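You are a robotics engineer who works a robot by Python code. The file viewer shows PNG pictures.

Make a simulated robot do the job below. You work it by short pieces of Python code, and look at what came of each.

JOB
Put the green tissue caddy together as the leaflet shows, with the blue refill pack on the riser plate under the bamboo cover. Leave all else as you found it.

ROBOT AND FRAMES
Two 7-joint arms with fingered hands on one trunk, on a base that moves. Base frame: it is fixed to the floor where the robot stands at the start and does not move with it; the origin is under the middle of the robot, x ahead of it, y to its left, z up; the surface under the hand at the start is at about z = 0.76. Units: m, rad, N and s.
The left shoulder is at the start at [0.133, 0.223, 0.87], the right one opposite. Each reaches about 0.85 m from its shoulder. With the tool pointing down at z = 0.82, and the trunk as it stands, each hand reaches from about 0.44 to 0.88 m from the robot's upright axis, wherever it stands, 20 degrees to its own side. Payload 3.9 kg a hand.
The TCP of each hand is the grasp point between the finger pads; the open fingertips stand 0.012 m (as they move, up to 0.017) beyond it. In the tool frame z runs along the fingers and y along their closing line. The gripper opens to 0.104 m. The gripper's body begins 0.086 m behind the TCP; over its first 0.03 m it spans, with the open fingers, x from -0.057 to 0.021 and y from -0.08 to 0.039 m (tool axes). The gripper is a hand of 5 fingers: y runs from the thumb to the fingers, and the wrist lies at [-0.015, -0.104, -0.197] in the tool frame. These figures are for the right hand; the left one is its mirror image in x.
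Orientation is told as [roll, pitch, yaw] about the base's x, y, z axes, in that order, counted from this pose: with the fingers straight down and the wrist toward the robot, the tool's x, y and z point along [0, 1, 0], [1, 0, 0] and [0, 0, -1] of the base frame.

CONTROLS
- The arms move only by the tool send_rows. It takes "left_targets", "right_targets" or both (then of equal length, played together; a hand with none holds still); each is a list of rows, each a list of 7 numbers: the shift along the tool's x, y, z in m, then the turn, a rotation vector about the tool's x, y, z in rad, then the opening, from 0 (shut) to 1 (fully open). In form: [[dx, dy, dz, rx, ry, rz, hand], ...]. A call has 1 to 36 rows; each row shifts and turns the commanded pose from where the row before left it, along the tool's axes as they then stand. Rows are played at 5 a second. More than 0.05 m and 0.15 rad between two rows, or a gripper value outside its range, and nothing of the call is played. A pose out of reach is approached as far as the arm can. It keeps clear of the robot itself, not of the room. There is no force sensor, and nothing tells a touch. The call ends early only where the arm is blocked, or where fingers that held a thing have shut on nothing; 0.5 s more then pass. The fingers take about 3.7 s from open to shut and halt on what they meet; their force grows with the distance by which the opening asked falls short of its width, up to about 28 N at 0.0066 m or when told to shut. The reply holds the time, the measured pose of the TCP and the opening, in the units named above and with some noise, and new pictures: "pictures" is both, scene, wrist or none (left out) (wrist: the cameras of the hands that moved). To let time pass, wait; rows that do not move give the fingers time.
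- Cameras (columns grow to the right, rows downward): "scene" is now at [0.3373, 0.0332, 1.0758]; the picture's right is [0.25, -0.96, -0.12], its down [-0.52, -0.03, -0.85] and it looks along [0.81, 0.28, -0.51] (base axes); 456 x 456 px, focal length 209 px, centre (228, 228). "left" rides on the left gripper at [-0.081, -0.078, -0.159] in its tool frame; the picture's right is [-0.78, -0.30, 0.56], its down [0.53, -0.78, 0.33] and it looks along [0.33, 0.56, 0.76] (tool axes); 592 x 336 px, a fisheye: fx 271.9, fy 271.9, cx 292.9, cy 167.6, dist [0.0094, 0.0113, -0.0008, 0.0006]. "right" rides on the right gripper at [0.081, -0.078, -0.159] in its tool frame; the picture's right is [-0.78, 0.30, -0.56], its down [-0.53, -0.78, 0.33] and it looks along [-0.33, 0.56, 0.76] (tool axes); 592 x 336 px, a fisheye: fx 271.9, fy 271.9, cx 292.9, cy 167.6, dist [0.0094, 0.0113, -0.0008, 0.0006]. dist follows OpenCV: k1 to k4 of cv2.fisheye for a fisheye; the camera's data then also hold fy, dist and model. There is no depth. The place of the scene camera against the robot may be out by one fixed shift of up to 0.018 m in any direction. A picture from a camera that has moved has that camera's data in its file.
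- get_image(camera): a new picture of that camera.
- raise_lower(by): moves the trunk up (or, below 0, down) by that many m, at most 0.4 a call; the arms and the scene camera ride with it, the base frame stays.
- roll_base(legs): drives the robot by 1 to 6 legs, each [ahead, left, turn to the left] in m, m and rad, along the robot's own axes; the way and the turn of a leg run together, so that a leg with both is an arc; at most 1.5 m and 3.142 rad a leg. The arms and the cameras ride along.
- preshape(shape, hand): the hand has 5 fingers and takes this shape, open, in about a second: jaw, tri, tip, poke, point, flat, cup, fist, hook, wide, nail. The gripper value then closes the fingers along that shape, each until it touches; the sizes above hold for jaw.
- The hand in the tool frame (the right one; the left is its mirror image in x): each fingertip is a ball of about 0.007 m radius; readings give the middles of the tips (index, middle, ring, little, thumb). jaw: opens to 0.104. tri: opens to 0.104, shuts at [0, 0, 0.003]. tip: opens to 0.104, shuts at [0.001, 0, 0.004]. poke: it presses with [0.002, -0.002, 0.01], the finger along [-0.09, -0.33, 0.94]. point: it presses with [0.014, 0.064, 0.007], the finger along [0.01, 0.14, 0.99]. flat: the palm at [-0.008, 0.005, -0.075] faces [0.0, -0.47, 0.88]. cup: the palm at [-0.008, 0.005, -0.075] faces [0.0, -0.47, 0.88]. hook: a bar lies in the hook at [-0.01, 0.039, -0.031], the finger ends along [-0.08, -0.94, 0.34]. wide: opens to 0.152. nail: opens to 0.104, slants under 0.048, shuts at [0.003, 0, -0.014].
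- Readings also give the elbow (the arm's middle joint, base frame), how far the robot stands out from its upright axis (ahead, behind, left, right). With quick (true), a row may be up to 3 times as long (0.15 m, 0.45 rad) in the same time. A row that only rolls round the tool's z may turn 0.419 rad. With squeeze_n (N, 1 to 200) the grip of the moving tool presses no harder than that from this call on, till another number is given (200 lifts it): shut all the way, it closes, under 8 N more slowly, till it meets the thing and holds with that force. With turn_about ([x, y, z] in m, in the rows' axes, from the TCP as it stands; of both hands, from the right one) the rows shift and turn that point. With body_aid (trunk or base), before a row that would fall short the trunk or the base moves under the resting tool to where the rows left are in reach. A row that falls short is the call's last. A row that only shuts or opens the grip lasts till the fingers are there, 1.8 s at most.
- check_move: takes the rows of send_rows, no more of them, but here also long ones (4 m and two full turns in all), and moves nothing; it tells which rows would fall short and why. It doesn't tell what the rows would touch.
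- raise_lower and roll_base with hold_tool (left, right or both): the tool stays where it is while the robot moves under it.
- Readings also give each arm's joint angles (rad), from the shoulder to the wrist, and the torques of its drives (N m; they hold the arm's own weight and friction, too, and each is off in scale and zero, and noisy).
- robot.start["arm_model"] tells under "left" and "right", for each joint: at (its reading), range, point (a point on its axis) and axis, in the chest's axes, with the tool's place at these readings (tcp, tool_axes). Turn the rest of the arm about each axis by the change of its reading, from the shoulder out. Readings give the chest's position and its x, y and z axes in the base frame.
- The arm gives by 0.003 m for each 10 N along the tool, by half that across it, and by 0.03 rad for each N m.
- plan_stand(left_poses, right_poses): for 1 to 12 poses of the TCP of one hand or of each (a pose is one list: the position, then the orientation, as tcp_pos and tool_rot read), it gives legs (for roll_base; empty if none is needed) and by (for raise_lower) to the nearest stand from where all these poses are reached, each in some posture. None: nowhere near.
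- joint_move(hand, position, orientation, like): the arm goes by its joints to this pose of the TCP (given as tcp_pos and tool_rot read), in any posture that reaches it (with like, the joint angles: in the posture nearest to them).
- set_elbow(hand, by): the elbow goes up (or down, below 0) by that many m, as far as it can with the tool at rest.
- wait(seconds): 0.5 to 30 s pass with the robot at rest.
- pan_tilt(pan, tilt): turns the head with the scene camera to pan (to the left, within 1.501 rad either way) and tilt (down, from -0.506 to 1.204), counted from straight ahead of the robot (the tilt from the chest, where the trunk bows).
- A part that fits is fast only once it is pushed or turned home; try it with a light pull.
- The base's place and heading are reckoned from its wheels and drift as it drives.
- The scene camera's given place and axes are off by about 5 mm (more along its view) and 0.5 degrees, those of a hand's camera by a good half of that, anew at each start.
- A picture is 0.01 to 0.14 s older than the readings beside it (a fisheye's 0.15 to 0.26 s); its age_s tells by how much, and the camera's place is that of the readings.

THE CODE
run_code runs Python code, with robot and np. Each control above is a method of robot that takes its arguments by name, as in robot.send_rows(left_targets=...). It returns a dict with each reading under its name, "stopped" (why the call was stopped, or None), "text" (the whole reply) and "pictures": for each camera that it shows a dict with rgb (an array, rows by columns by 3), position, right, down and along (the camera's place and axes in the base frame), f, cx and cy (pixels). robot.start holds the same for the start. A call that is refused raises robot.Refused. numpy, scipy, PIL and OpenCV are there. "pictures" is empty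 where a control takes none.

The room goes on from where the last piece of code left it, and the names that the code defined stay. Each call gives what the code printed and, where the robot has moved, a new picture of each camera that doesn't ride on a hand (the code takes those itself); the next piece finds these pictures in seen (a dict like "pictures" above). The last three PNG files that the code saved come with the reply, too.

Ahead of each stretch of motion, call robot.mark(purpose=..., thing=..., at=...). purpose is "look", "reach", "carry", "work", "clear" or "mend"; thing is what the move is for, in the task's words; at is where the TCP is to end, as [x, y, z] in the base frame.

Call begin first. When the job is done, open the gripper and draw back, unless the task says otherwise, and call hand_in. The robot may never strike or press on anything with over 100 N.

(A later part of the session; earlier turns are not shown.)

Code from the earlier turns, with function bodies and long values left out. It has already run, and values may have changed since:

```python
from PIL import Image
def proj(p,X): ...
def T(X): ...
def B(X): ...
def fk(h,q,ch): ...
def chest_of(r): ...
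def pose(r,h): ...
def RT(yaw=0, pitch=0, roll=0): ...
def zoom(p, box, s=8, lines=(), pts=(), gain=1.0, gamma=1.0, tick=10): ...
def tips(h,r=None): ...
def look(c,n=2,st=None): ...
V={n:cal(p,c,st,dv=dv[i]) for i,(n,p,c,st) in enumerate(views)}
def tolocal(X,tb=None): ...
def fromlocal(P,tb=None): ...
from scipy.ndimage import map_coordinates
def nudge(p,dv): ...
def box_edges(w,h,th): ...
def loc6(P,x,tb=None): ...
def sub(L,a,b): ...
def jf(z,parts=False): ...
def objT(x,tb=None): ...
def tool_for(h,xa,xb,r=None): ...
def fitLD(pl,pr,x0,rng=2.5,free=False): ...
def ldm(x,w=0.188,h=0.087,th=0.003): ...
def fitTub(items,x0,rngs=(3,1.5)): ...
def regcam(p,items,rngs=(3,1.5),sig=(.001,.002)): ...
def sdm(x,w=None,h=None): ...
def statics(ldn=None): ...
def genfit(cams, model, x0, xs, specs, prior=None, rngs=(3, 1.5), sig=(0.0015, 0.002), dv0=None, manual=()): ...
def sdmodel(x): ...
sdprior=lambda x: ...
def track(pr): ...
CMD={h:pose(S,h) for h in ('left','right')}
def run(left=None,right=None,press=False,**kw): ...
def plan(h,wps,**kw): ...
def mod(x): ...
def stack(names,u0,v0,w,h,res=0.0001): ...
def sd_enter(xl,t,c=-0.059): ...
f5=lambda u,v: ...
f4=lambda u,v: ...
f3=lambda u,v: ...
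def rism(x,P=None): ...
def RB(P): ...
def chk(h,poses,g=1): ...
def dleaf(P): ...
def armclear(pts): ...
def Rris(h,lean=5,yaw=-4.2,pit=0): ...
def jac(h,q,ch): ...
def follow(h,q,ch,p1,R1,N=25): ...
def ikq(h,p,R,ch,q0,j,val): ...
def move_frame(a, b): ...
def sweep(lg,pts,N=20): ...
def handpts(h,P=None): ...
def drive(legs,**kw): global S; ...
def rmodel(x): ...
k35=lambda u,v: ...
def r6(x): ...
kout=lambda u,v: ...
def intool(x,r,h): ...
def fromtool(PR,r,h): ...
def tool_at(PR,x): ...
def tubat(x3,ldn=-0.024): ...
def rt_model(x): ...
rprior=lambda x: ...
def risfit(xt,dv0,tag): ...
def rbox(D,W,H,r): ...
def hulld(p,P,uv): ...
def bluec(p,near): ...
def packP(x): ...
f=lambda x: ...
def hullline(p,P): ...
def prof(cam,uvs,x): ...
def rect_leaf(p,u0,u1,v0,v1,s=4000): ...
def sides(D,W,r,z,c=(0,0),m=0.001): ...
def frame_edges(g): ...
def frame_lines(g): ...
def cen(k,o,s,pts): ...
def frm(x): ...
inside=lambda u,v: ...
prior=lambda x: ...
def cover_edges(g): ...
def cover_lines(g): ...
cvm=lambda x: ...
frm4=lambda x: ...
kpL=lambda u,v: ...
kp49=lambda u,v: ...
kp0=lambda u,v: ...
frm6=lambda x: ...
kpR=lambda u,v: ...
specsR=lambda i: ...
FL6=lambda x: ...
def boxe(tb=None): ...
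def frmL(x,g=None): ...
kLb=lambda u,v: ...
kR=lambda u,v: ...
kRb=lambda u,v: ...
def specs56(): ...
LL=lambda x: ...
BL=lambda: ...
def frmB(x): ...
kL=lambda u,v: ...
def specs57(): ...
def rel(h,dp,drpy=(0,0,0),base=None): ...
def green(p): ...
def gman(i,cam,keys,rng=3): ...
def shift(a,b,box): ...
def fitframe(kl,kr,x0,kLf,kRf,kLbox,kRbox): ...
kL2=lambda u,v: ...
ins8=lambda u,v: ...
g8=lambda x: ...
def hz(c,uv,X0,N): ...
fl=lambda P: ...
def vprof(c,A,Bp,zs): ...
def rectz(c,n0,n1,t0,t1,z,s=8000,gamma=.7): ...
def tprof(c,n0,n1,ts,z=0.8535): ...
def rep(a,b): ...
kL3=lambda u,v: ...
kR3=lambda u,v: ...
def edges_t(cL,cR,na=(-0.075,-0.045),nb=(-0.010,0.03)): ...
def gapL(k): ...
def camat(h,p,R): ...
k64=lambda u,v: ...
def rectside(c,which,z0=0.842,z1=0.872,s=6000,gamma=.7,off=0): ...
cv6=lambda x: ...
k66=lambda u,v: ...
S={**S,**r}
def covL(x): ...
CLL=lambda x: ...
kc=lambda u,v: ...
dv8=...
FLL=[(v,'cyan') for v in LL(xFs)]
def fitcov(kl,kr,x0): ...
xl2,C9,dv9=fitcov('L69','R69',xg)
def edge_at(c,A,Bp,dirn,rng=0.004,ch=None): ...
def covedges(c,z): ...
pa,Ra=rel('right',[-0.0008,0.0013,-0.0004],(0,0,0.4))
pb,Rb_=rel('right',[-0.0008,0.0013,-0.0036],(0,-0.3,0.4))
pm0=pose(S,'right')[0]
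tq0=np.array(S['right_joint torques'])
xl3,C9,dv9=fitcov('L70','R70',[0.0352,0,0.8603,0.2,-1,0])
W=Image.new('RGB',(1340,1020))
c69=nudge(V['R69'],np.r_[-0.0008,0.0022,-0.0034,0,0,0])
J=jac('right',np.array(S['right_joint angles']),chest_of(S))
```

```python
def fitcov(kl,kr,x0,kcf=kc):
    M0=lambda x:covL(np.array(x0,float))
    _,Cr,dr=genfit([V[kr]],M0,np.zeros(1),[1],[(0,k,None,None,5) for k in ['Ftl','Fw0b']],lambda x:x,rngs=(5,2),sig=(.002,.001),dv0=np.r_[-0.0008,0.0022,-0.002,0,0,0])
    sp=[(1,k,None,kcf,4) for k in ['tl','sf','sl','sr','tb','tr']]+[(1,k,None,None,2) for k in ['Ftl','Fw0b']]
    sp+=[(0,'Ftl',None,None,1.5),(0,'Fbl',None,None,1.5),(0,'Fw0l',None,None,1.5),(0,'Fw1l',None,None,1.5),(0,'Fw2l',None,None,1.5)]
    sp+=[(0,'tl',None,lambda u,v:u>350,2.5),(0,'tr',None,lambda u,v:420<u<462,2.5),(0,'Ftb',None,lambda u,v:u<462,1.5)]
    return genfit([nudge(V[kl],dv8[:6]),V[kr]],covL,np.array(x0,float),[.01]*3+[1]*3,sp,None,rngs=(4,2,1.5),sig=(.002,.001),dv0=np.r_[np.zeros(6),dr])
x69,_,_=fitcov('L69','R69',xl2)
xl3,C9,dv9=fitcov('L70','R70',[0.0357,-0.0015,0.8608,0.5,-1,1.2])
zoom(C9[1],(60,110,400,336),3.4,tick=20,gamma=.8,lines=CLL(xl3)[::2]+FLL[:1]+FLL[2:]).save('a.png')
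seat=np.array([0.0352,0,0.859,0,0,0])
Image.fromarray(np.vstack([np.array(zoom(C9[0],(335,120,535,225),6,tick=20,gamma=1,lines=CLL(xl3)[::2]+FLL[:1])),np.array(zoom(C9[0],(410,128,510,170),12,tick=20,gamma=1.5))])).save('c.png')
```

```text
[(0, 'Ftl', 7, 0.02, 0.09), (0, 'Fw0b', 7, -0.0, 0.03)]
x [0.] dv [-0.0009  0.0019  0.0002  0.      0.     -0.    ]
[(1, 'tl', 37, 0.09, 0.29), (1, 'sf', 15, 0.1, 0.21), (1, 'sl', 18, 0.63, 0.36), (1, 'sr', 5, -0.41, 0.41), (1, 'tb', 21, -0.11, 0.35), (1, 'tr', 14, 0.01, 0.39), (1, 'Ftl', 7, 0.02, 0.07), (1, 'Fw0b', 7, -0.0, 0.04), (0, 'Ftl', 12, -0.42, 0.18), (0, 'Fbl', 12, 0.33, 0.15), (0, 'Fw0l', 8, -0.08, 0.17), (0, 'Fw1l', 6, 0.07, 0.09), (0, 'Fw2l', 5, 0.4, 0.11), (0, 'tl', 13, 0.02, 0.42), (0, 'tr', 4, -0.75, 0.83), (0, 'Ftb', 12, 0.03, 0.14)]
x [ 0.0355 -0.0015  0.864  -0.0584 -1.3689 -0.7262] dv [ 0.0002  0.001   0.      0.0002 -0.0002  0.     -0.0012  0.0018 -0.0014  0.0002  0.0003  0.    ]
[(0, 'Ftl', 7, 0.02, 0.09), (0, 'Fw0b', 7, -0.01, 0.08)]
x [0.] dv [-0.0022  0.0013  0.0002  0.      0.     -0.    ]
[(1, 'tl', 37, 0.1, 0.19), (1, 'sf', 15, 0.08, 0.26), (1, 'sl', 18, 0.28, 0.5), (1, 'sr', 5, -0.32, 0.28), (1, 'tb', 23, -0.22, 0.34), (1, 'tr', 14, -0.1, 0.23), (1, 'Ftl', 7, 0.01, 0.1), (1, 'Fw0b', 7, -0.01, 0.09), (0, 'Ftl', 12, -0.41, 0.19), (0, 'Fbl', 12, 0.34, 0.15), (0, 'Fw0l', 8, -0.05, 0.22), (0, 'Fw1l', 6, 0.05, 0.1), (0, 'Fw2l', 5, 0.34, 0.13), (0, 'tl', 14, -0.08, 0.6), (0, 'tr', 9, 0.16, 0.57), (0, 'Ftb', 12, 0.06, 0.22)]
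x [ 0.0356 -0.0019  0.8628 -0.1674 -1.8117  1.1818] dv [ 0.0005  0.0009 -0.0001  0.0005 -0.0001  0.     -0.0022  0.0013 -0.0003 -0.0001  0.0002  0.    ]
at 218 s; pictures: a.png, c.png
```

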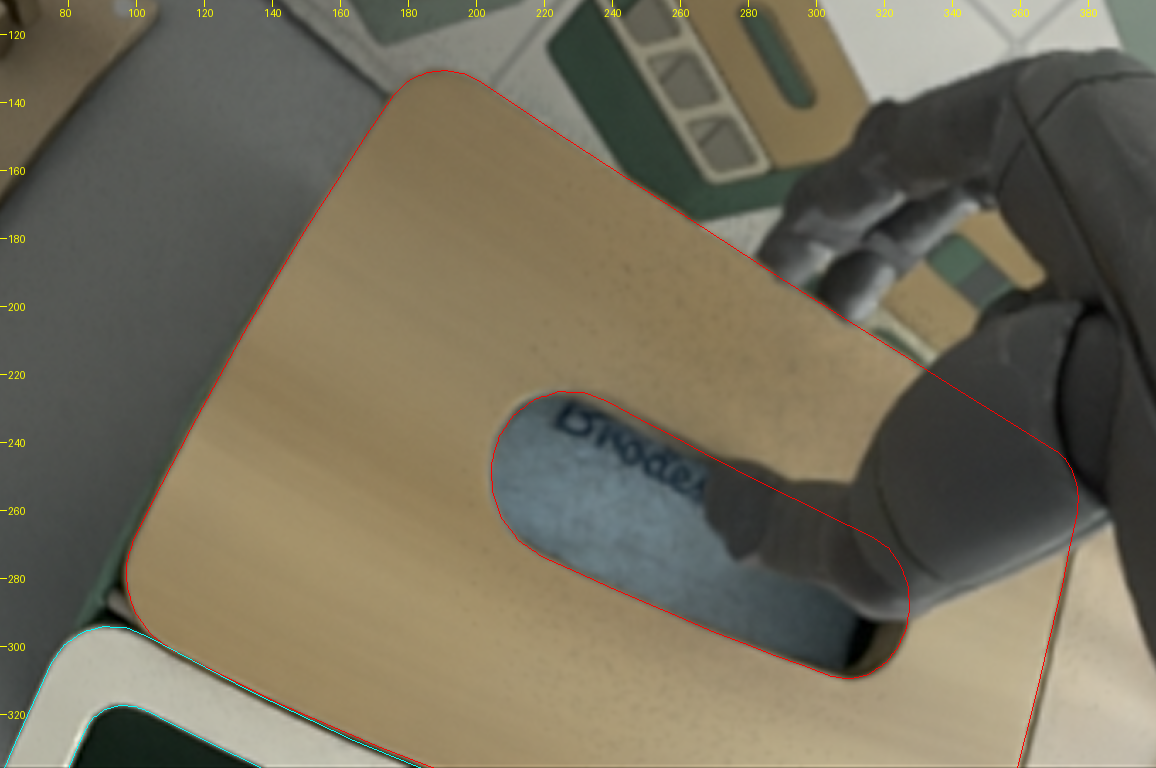

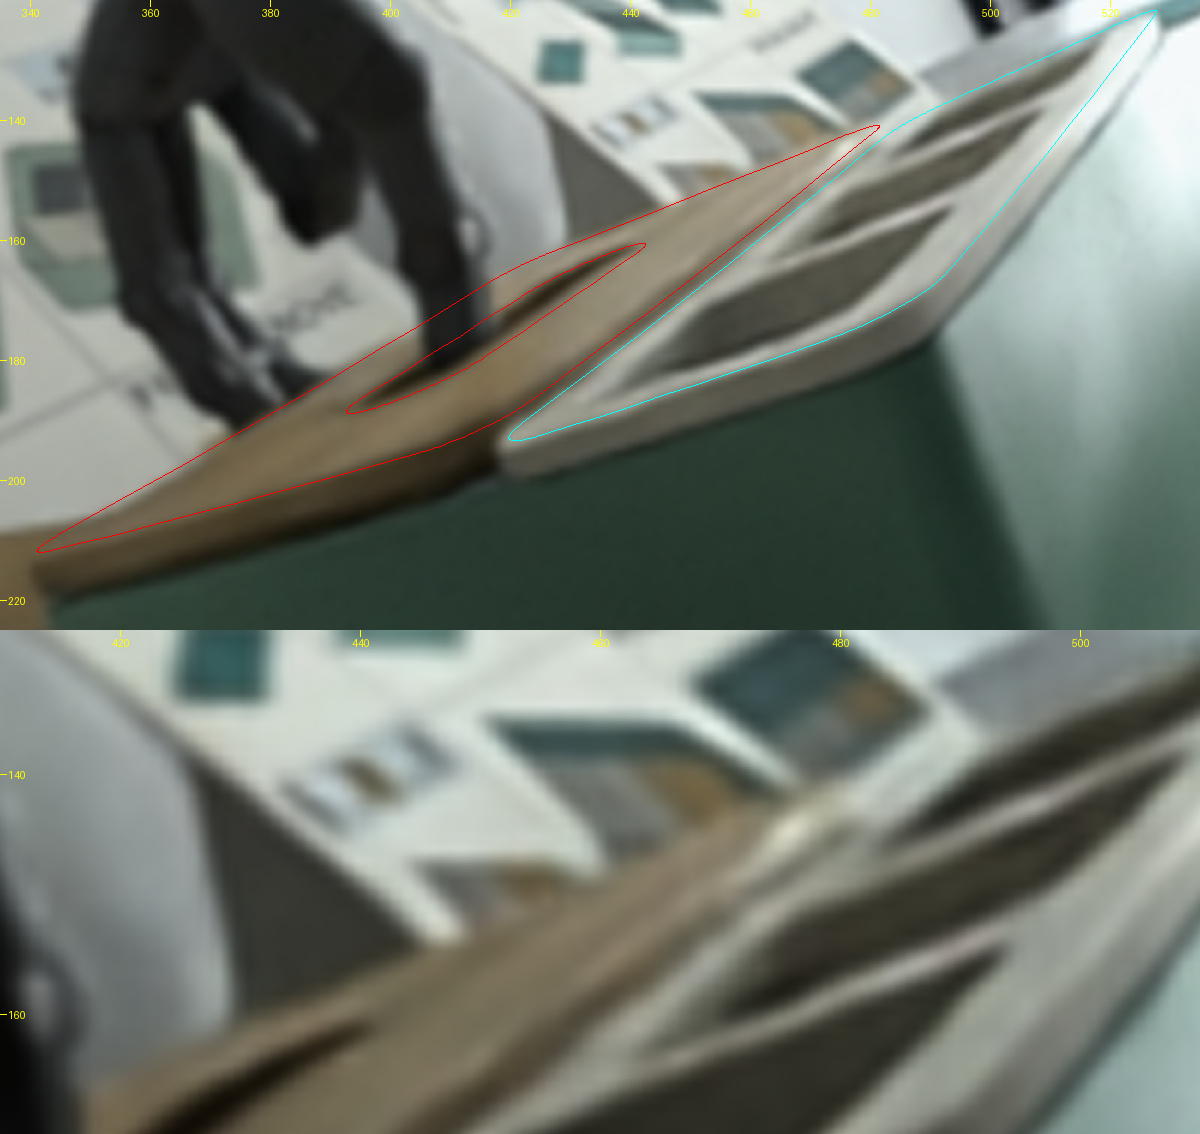

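```python
pa,Ra=rel('right',[-0.0004,0.0009,0.001],(0,-0.3,-1.1))
pm0=pose(S,'right')[0]
run(right=plan('right',[(pa,Ra,None,0.002,2)],sm=1),press=True)
print('moved',T(pose(S,'right')[0]-pm0),S['right_fingertips'])
V['R71']=look('right',3); V['L71']=look('left',3)
xl4,C9,dv9=fitcov('L71','R71',[0.0353,-0.0004,0.862,0,-1.5,0.3])
covedges(C9[1],0.861)
zoom(C9[1],(60,110,400,336),3.4,tick=20,gamma=.8).save('a.png')
Image.fromarray(np.vstack([rectside(C9[0],'l',0.842,0.885),np.array(zoom(C9[0],(325,115,535,235),6,tick=20,gamma=.75))])).save('c.png')
```

```text
t 218.7 stopped None
left tcp(T) [0.4891 0.157  0.8821] rpy(T) [-14.73 -63.03 -34.99] w 0.0833 q [0.314, 0.337, -0.312, 1.052, 2.37, -1.093, -1.881] elb [0.0693 0.274  0.9748]
right tcp(T) [ 0.5661 -0.0315  0.8651] rpy(T) [-0.8  -0.11  0.99] w 0.0358 q [0.531, 0.202, -0.705, 1.585, -0.035, -1.48, 0.918] elb [ 0.2919 -0.2881  0.9961]
base [ 0.037  -0.0774] 15.43 trunk [-0.38, 0.012] out [0.58, 0.31, 0.394, 0.349]
right meas-cmd mm [-0.2  1.8  0.9] deg [0.09 0.44 0.26]
moved [-0.0018  0.0022 -0.0004] [[0.0093, 0.026, 0.0038], [-0.0078, 0.026, 0.004], [-0.0247, -0.0041, -0.066], [-0.0367, -0.006, -0.0702], [0.0005, -0.0274, 0.0027]]
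[(0, 'Ftl', 7, 0.01, 0.05), (0, 'Fw0b', 6, 0.0, 0.1)]
x [0.] dv [-0.0006  0.002   0.0001  0.      0.     -0.    ]
[(1, 'tl', 37, 0.11, 0.18), (1, 'sf', 15, 0.05, 0.2), (1, 'sl', 17, 0.48, 0.44), (1, 'sr', 5, -0.44, 0.16), (1, 'tb', 20, -0.18, 0.3), (1, 'tr', 12, 0.02, 0.44), (1, 'Ftl', 6, 0.02, 0.06), (1, 'Fw0b', 6, -0.0, 0.09), (0, 'Ftl', 12, -0.42, 0.22), (0, 'Fbl', 12, 0.31, 0.13), (0, 'Fw0l', 8, -0.04, 0.19), (0, 'Fw1l', 6, 0.08, 0.13), (0, 'Fw2l', 5, 0.38, 0.12), (0, 'tl', 14, -0.02, 0.53), (0, 'tr', 8, 0.11, 0.83), (0, 'Ftb', 12, 0.06, 0.2)]
x [ 0.0339 -0.001   0.8621 -0.736  -1.7276  0.6223] dv [ 0.0005  0.0013  0.      0.0004 -0.0002  0.     -0.0007  0.002  -0.0009  0.      0.0003  0.    ]
cover left edge [96.23, 96.66, 96.99, 97.21]
cover right edge [-101.29, -101.31]
frame left edge 98.08
[ 91.   91.5  92.   92.5  93.   93.5  94.   94.5  95.   95.5  96.   96.5  97.   97.5  98.   98.5  99.   99.5 100.  100.5 101.  101.5 102. ]
[[131. 130. 130. 129. 125. 117. 102.  82.  58.  41.  37.  41.  48.  49.  47.  45.  45.  46.  47.  47.  47.  48.  48.]
 [110. 110. 110. 109. 107. 100.  88.  72.  55.  44.  46.  54.  62.  62.  56.  51.  49.  50.  50.  50.  50.  51.  51.]
 [ 73.  73.  73.  74.  73.  70.  61.  50.  37.  30.  33.  43.  51.  53.  50.  47.  46.  47.  48.  48.  48.  49.  49.]]
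at 219 s; pictures: scene, a.png, c.png
```

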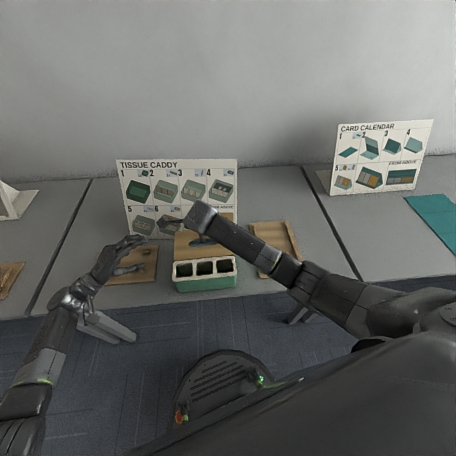

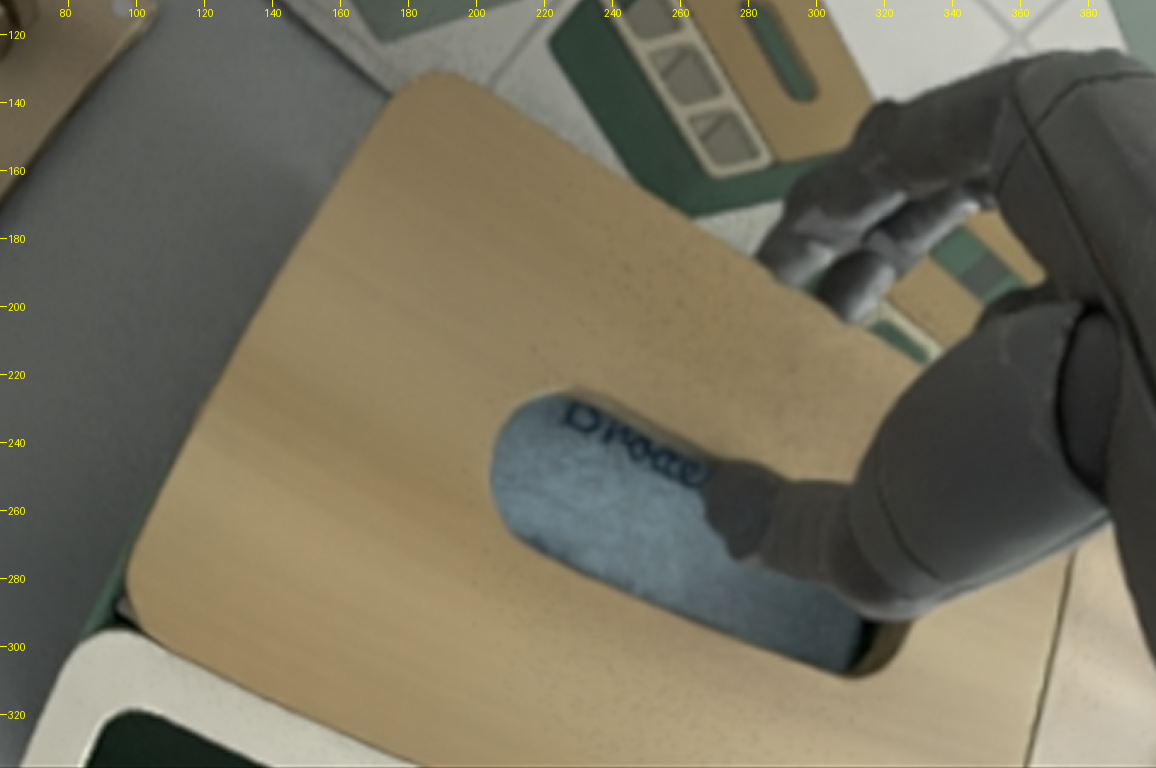

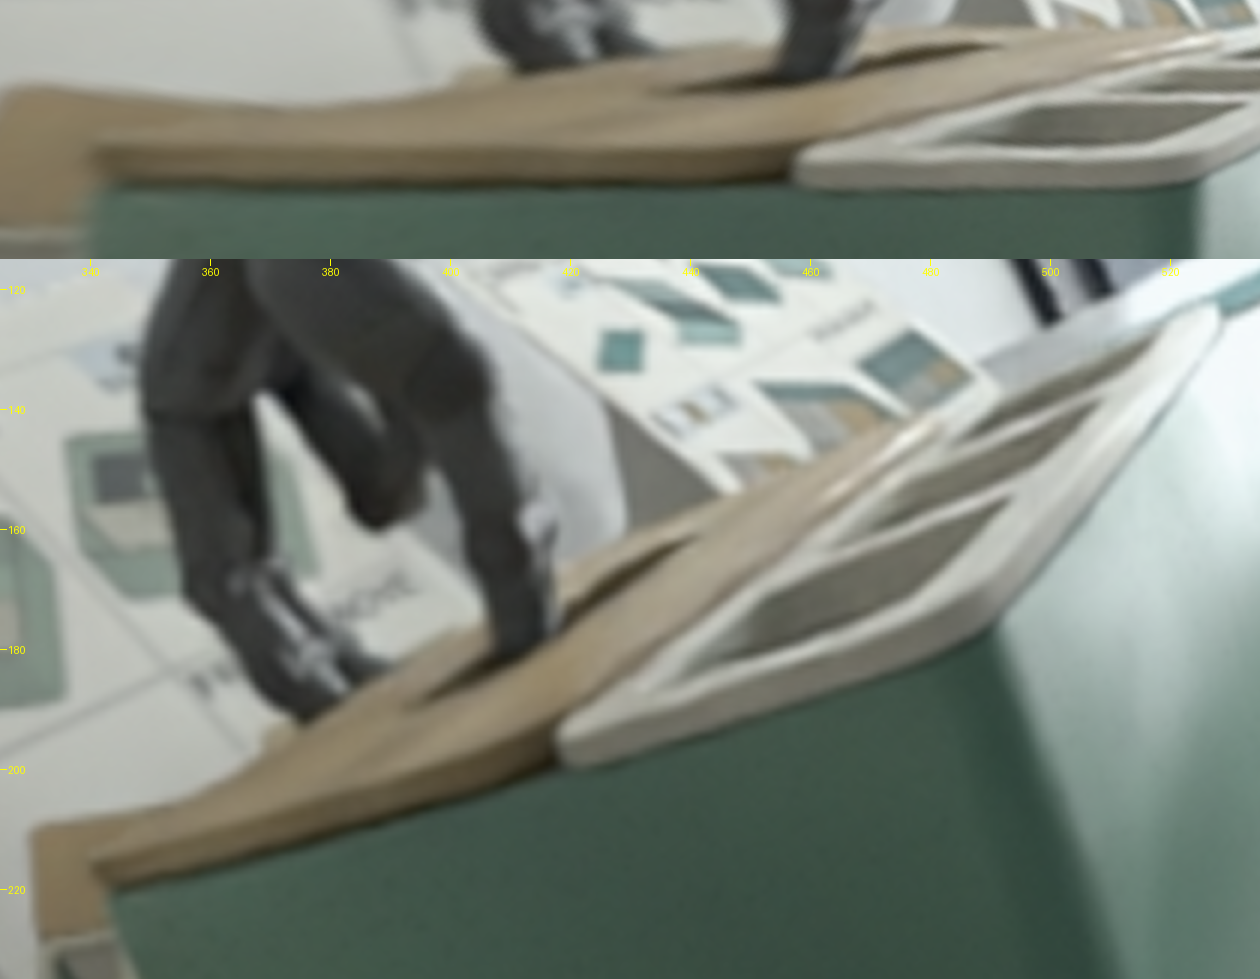

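```python
pa,Ra=rel('right',[0.0004,0.0009,0],(0.2,0,-0.65)); pb,Rb_=rel('right',[0.0004,0.0009,-0.001],(1.0,0,-0.65))
pm0=pose(S,'right')[0]
run(right=plan('right',[(pa,Ra,None,0.002,1.5),(pb,Rb_,None,0.002,1.5)],sm=1),press=True)
print('moved',T(pose(S,'right')[0]-pm0),S['right_fingertips'])
V['R72']=look('right',3); V['L72']=look('left',3)
xl5,C9,dv9=fitcov('L72','R72',[0.0345,0.0004,0.861,0,-1.5,0.1])
covedges(C9[1],0.860); print(shift('L71','L72',(470,140,540,200)),shift('L71','L72',(505,60,570,115)))
zoom(C9[1],(60,110,400,336),3.4,tick=20,gamma=.8).save('a.png')
Image.fromarray(np.vstack([rectside(C9[0],'l',0.842,0.885),np.array(zoom(C9[0],(325,115,535,235),6,tick=20,gamma=.75))])).save('c.png')
```

```text
t 220.0 stopped None
left tcp(T) [0.489  0.1568 0.8821] rpy(T) [-14.73 -63.03 -34.99] w 0.0833 q [0.314, 0.337, -0.312, 1.052, 2.37, -1.093, -1.881] elb [0.0699 0.2759 0.9764]
right tcp(T) [ 0.5675 -0.0328  0.8641] rpy(T) [ 0.17 -0.23  0.25] w 0.0358 q [0.525, 0.201, -0.698, 1.581, -0.038, -1.471, 0.932] elb [ 0.289  -0.2885  0.9883]
base [ 0.037  -0.0774] 15.43 trunk [-0.38, 0.012] out [0.581, 0.31, 0.394, 0.348]
right meas-cmd mm [ 0.8 -0.3  0.9] deg [0.07 0.31 0.17]
moved [ 0.0013 -0.0012 -0.001 ] [[0.0093, 0.026, 0.0038], [-0.0084, 0.026, 0.0033], [-0.0247, -0.0041, -0.066], [-0.0367, -0.006, -0.0702], [0.0005, -0.0274, 0.0027]]
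[(0, 'Ftl', 5, 0.02, 0.1), (0, 'Fw0b', 3, -0.02, 0.08)]
x [0.] dv [-0.0016  0.0016  0.0002  0.      0.     -0.    ]
[(1, 'tl', 37, 0.16, 0.28), (1, 'sf', 15, 0.14, 0.23), (1, 'sl', 19, 0.6, 0.32), (1, 'sr', 5, -0.2, 0.09), (1, 'tb', 22, -0.18, 0.26), (1, 'tr', 15, -0.04, 0.33), (1, 'Ftl', 5, 0.02, 0.1), (1, 'Fw0b', 3, -0.02, 0.08), (0, 'Ftl', 12, -0.49, 0.24), (0, 'Fbl', 12, 0.32, 0.1), (0, 'Fw0l', 8, -0.0, 0.3), (0, 'Fw1l', 6, -0.01, 0.12), (0, 'Fw2l', 5, 0.37, 0.08), (0, 'tl', 13, -0.04, 0.45), (0, 'tr', 9, 0.1, 0.6), (0, 'Ftb', 13, 0.04, 0.19)]
x [ 0.035   0.0007  0.8619  0.0598 -1.7346 -0.2214] dv [ 0.0003  0.0007 -0.0001  0.0003 -0.0001  0.     -0.0016  0.0016  0.     -0.      0.0002  0.    ]
cover left edge [98.6, 98.72, 98.77, 98.36]
cover right edge [-99.09, -99.36]
frame left edge 98.12
[ 91.   91.5  92.   92.5  93.   93.5  94.   94.5  95.   95.5  96.   96.5  97.   97.5  98.   98.5  99.   99.5 100.  100.5 101.  101.5 102. ]
[[132. 132. 132. 131. 130. 127. 122. 114. 106.  96.  81.  63.  53.  49.  44.  42.  44.  45.  46.  46.  47.  47.  48.]
 [111. 111. 111. 111. 109. 107. 104.  99.  95.  89.  81.  69.  63.  59.  52.  48.  48.  48.  49.  50.  50.  50.  51.]
 [ 73.  73.  74.  74.  73.  72.  71.  68.  67.  65.  60.  51.  49.  48.  45.  43.  45.  46.  47.  47.  48.  48.  49.]]
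[-0.39  0.34] [-0.03 -0.02]
at 220 s; pictures: scene, a.png, c.png
```

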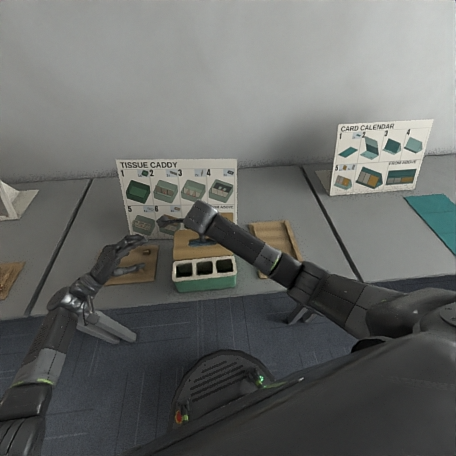

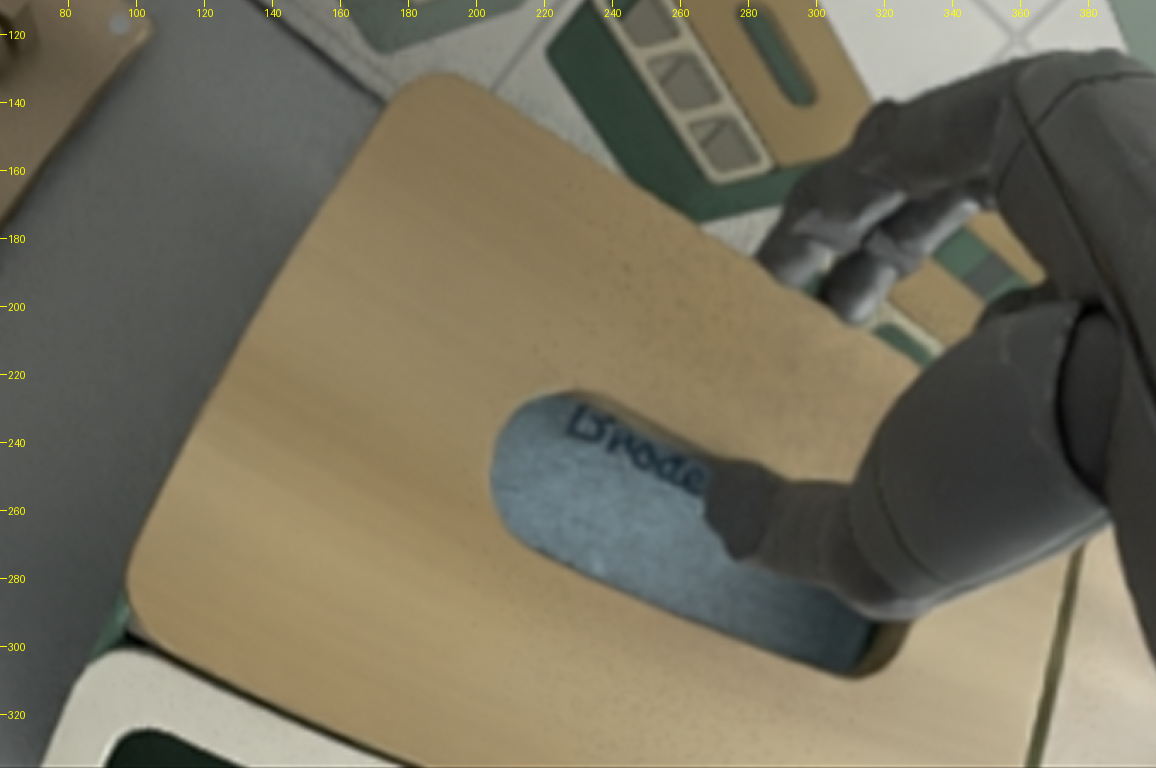

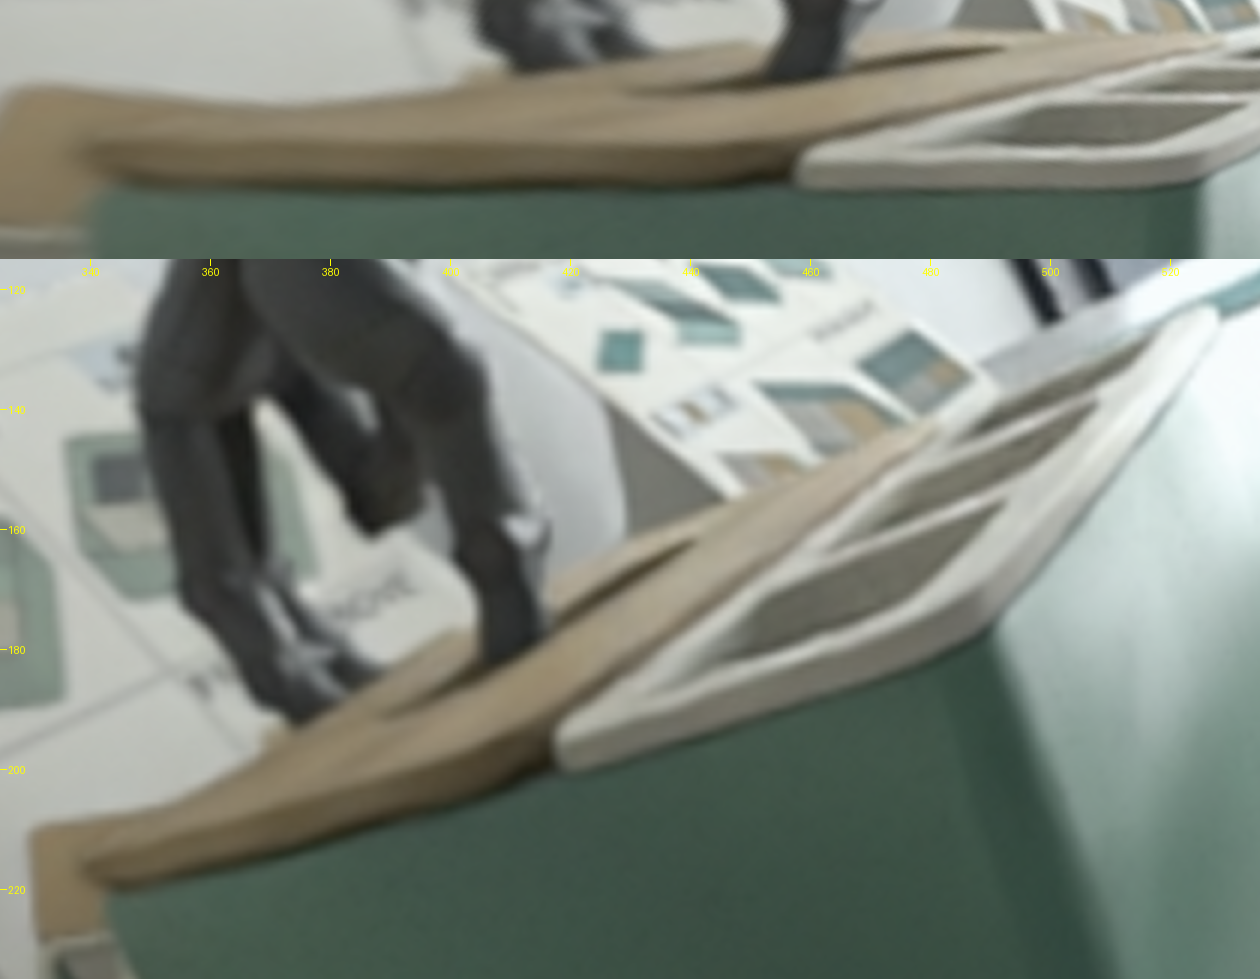

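```python
pc,Rc=CMD['right']
pu=fromlocal([0.036,0.001,0.881]); Rp=RT(1.0,0,-0.5)
robot.mark(purpose='clear',thing='bamboo cover',at=[float(v) for v in pu])
path=plan('right',[(None,None,0.37,1,1),(None,None,0.48,1,2),(pc+[0,0,0.018],None,0.5,0.006),(pu,Rp,0.58,0.015)],sm=1.5)
run(right=path)
V['R73']=look('right',3); V['L73']=look('left',3)
kc2=lambda u,v:(u<250 or (v<120 and u<330) or (195<v<250 and u<305) or (v>303 and u<372))
xl6,C9,dv9=fitcov('L73','R73',[0.035,0.0004,0.8605,0,0,0],kc2)
covedges(C9[1],0.860); print(shift('L72','L73',(470,140,540,200)),shift('L72','L73',(505,60,570,115)))
zoom(C9[1],(60,70,400,336),3.4,tick=20,gamma=.8).save('a.png')
Image.fromarray(np.vstack([rectside(C9[0],'l',0.842,0.885),np.array(zoom(C9[0],(325,115,535,235),6,tick=20,gamma=.75))])).save('c.png')
```

```text
t 223.1 stopped None
left tcp(T) [0.4888 0.1569 0.8823] rpy(T) [-14.73 -63.03 -35.11] w 0.0833 q [0.314, 0.337, -0.312, 1.052, 2.37, -1.093, -1.881] elb [0.0724 0.275  0.9762]
right tcp(T) [ 0.5294 -0.0311  0.8821] rpy(T) [-0.46 -0.29  0.88] w 0.0595 q [0.478, 0.204, -0.717, 1.737, -0.068, -1.592, 0.937] elb [ 0.2791 -0.2918  0.9859]
base [ 0.037  -0.0774] 15.43 trunk [-0.38, 0.012] out [0.552, 0.31, 0.394, 0.345]
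right meas-cmd mm [0.1 0.1 1.1] deg [ 0.05 -0.29 -0.12]
[(0, 'Ftl', 17, 0.01, 0.13), (0, 'Fw0b', 13, 0.01, 0.11)]
x [0.] dv [ 0.0002  0.0016  0.0001  0.     -0.     -0.0001]
[(1, 'tl', 29, 0.03, 0.17), (1, 'sf', 11, -0.04, 0.75), (1, 'sl', 13, 0.24, 0.51), (1, 'tb', 8, -0.16, 0.19), (1, 'tr', 4, 0.03, 0.08), (1, 'Ftl', 17, 0.01, 0.13), (1, 'Fw0b', 13, 0.01, 0.11), (0, 'Ftl', 12, -0.48, 0.22), (0, 'Fbl', 12, 0.35, 0.11), (0, 'Fw0l', 8, -0.09, 0.28), (0, 'Fw1l', 6, 0.01, 0.09), (0, 'Fw2l', 5, 0.48, 0.13), (0, 'tl', 13, -0.02, 0.25), (0, 'tr', 7, 0.06, 0.53), (0, 'Ftb', 12, 0.0, 0.31)]
x [ 0.035   0.0008  0.8593 -0.2303 -0.5245 -0.2794] dv [ 0.0004  0.0008 -0.0001  0.0004  0.      0.      0.0002  0.0016  0.0004  0.      0.0001 -0.    ]
cover left edge [98.7, 98.49, 98.48, 98.34]
cover right edge [-96.9, -101.02]
frame left edge 98.17
[ 91.   91.5  92.   92.5  93.   93.5  94.   94.5  95.   95.5  96.   96.5  97.   97.5  98.   98.5  99.   99.5 100.  100.5 101.  101.5 102. ]
[[124. 119. 115. 109. 103.  94.  83.  69.  53.  40.  35.  36.  41.  43.  44.  46.  47.  48.  48.  48.  48.  49.  49.]
 [106. 102.  99.  94.  88.  81.  71.  60.  47.  39.  38.  43.  50.  52.  53.  52.  51.  51.  51.  51.  51.  51.  52.]
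 [ 73.  70.  68.  64.  61.  55.  49.  40.  30.  24.  25.  33.  41.  44.  46.  47.  48.  48.  48.  49.  49.  49.  49.]]
[-0.01  0.04] [-0.01  0.08]
at 223 s; pictures: scene, a.png, c.png
```

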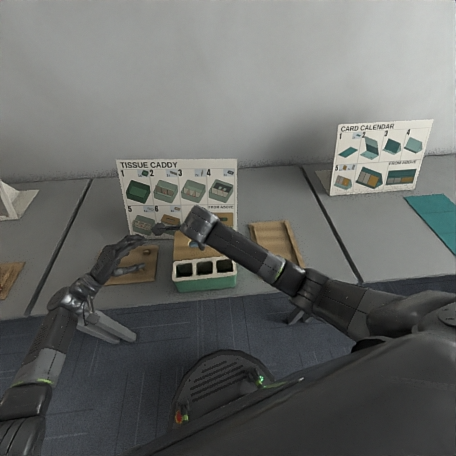

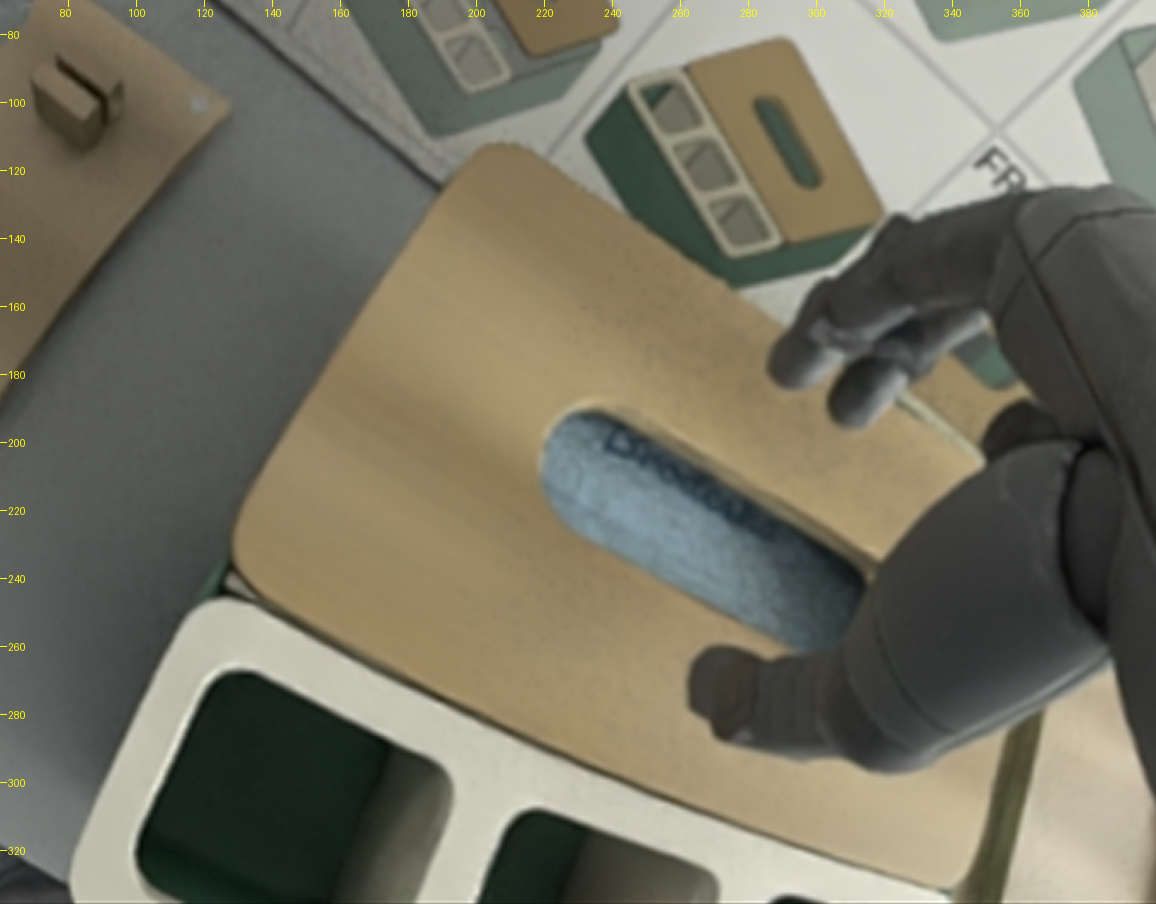

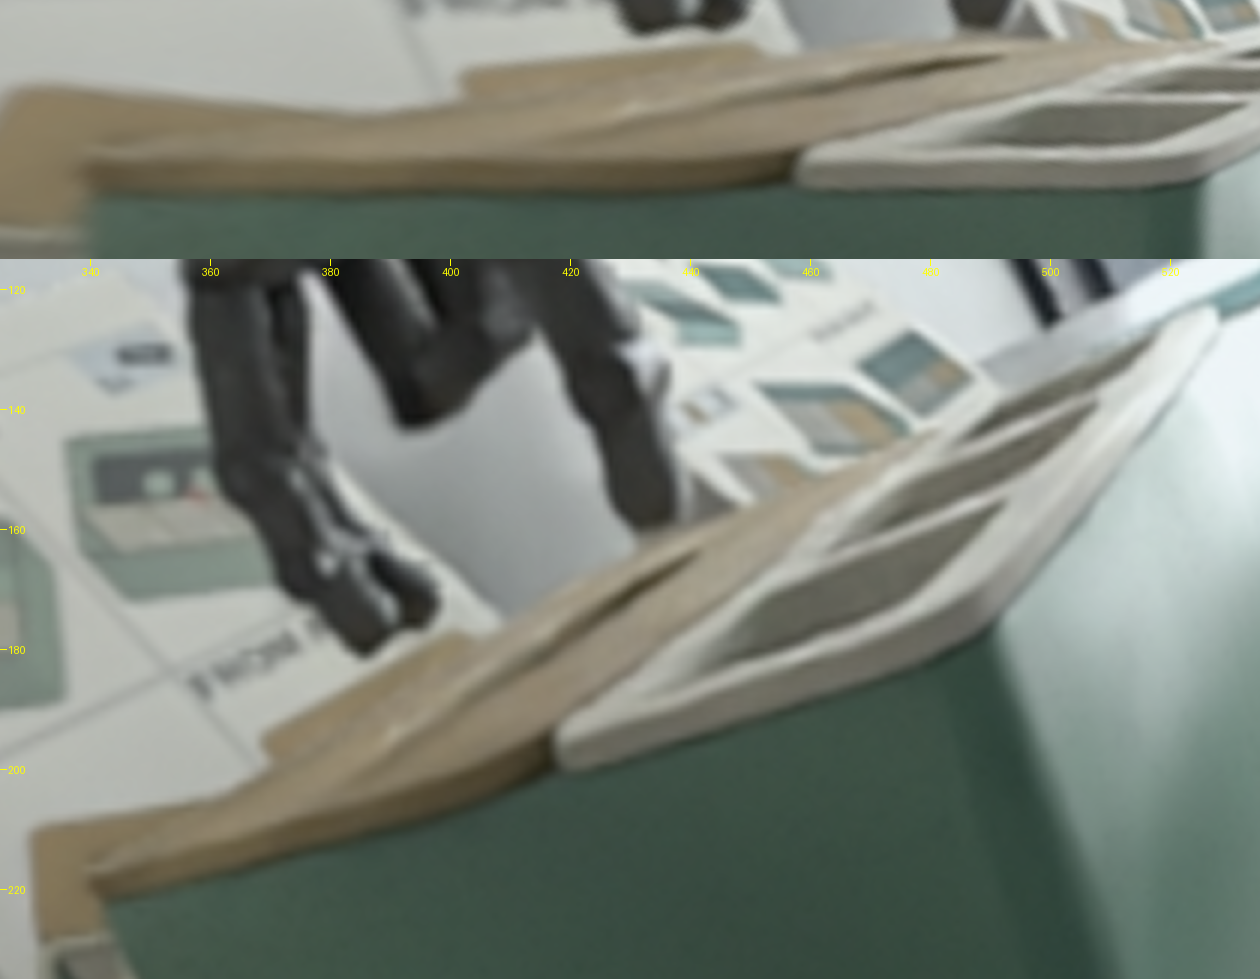

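```python
pp=fromlocal([0.036,0.001,0.8605])
robot.mark(purpose='work',thing='bamboo cover',at=[float(v) for v in pp])
tq0=np.array(S['right_joint torques'])
run(right=plan('right',[(pp,Rp,0.58,0.005)],sm=1),press=True)
J=jac('right',np.array(S['right_joint angles']),chest_of(S)); print(T(np.linalg.lstsq(J[:3].T,np.array(S['right_joint torques'])-tq0,rcond=None)[0]),tolocal(tips('right'))[[0,1,4]])
V['R74']=look('right',3); V['L74']=look('left',3)
print(shift('L73','L74',(470,140,540,200)),shift('L73','L74',(338,198,410,226)))
zoom(V['R74'],(60,70,400,336),3.4,tick=20,gamma=.8).save('a.png')
cL=dict(C9[0]); cL['img']=V['L74']['img']
Image.fromarray(np.vstack([rectside(cL,'l',0.842,0.875),rectside(cL,'f',0.842,0.875,gamma=1.6),np.array(zoom(cL,(325,115,535,235),6,tick=20,gamma=.9))])).save('c.png')
```

```text
t 224.5 stopped None
left tcp(T) [0.4876 0.1557 0.8836] rpy(T) [-14.5  -63.14 -35.39] w 0.0833 q [0.314, 0.337, -0.312, 1.051, 2.37, -1.093, -1.881] elb [0.0701 0.273  0.9747]
right tcp(T) [ 0.5303 -0.0288  0.8718] rpy(T) [-0.06 -0.29  1.28] w 0.0594 q [0.464, 0.206, -0.717, 1.707, -0.072, -1.543, 0.937] elb [ 0.2748 -0.2979  0.9847]
base [ 0.037  -0.0774] 15.32 trunk [-0.38, 0.012] out [0.553, 0.311, 0.394, 0.347]
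right meas-cmd mm [ 1.   2.4 11.3] deg [ 0.45 -0.28  0.28]
[  0.9804   1.1656 -17.4311] [[ 0.0737  0.0125  0.8671]
 [ 0.0737 -0.0062  0.8682]
 [-0.001   0.0024  0.8686]]
[-0.92  0.96] [-0.34  0.86]
at 225 s; pictures: scene, a.png, c.png
```

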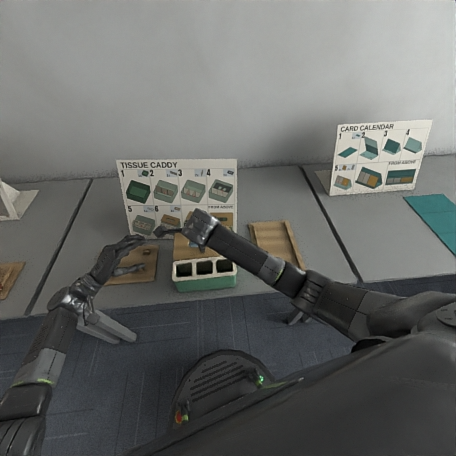

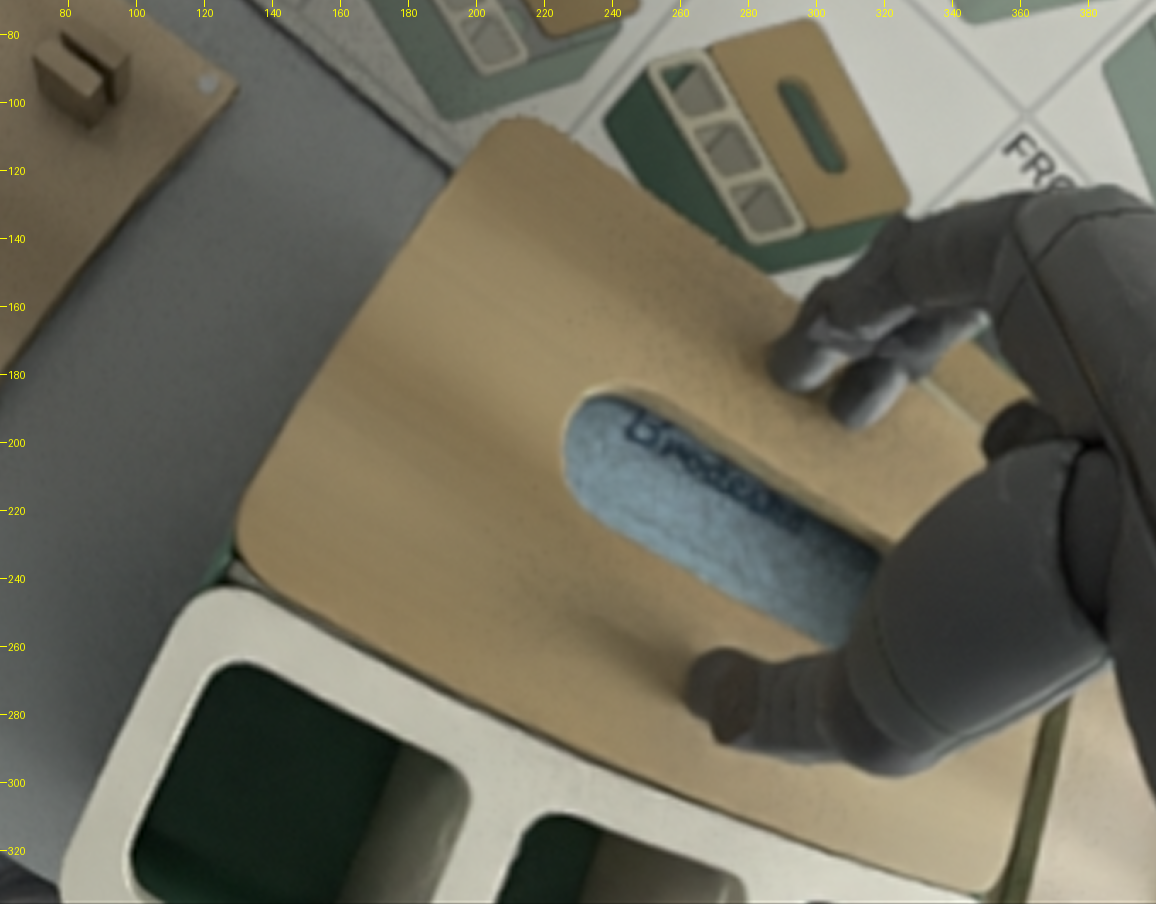

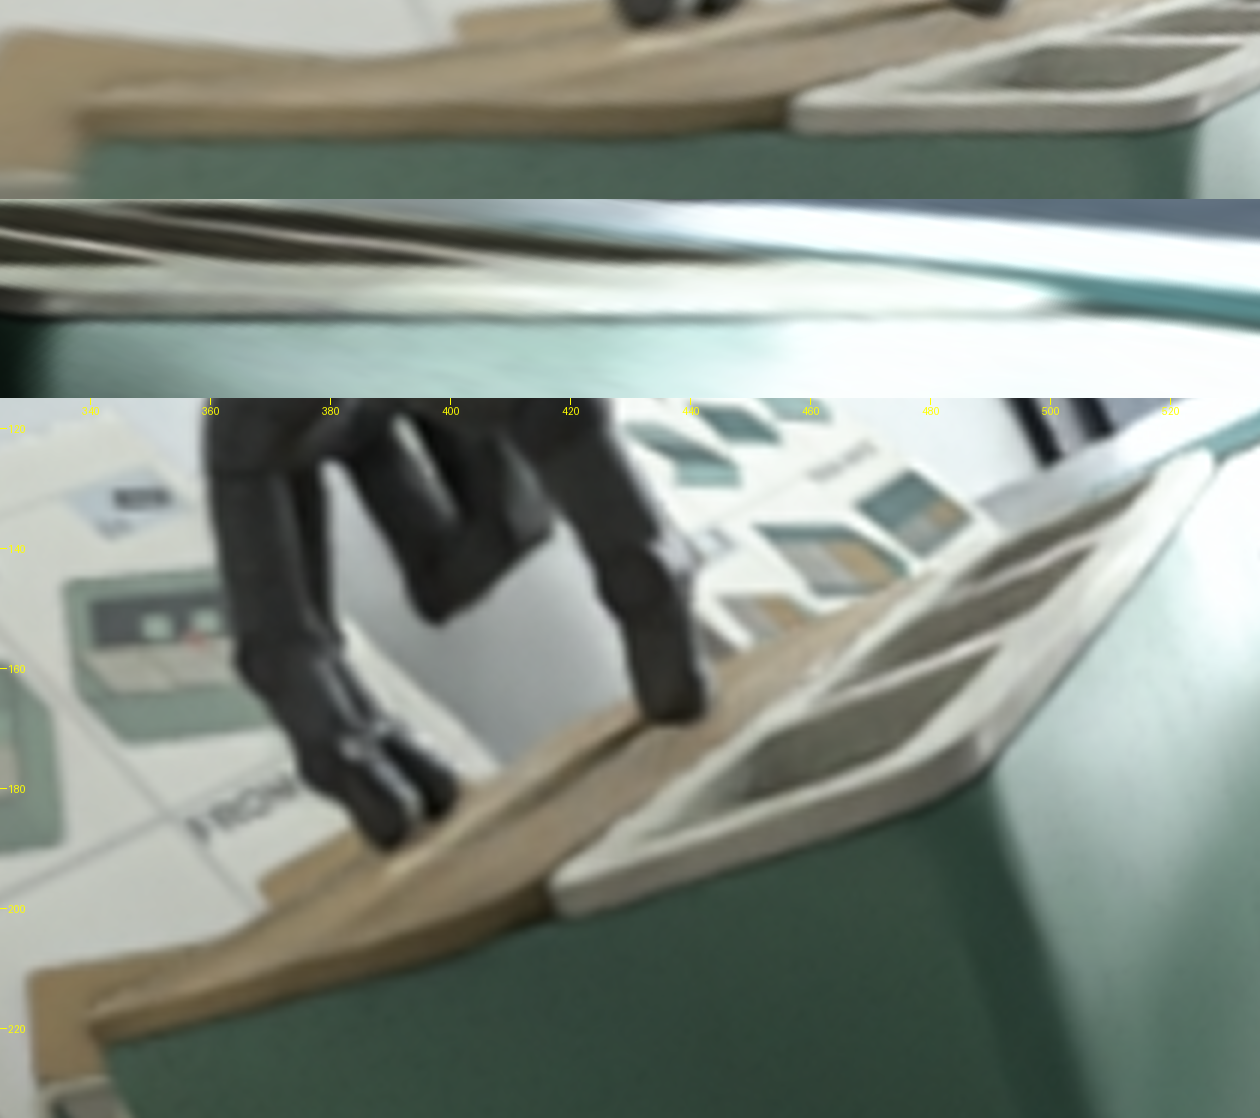

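```python
pR=B([0.46,-0.27,0.915]); RR=RT(25,-45,10); pL=B([0.445,0.20,0.905])
pc,Rc=CMD['right']
pathR=plan('right',[(pc+[0,0,0.035],None,None,0.012),(B([0.50,-0.12,0.935]),RT(8,-14,3),0.8,0.03),(pR,RR,1.0,0.03)],sm=3)
pathL=plan('left',[(None,None,None,1,3),(pL,None,1.0,0.012)],sm=3)
ch=chest_of(S); q=np.array(S['right_joint angles'])
for p_,R_,g in pathR[1:]: q=follow('right',q,ch,p_,R_,3)
print(q.round(2),T(fk('right',q,ch)[2][3]).round(2))
robot.mark(purpose='clear',thing='green tissue caddy',at=[float(v) for v in pR])
run(left=pathL,right=pathR)
V['R75']=look('right',3); V['L75']=look('left',3); V['P75']=look('scene',3)
zoom(V['R75'],(0,0,592,336),2,tick=50).save('a.png')
zoom(V['L75'],(300,90,560,320),4,tick=50,gamma=.85).save('b.png')
zoom(V['P75'],(80,145,330,305),5,tick=50).save('c.png')
```

```text
[-0.66  0.65  0.15  2.04 -0.56  0.14  1.28] [ 0.02 -0.52  1.05]
t 229.0 stopped None
left tcp(T) [0.445  0.2003 0.9055] rpy(T) [-14.55 -63.03 -35.45] w 0.101 q [0.201, 0.461, -0.232, 1.216, 2.4, -1.121, -1.799] elb [0.0272 0.3014 0.9788]
right tcp(T) [ 0.4621 -0.2684  0.9163] rpy(T) [ 10.49 -44.86  24.77] w 0.1022 q [-0.658, 0.66, 0.15, 2.047, -0.56, 0.14, 1.29] elb [ 0.0251 -0.5189  1.0515]
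base [ 0.037  -0.0774] 15.43 trunk [-0.38, 0.012] out [0.507, 0.311, 0.433, 0.498]
left meas-cmd mm [0.  0.3 0.5] deg [ 0.12 -0.08 -0.08]
right meas-cmd mm [2.1 1.6 1.3] deg [0.25 0.27 0.11]
at 229 s; pictures: scene, a.png, b.png, c.png
```

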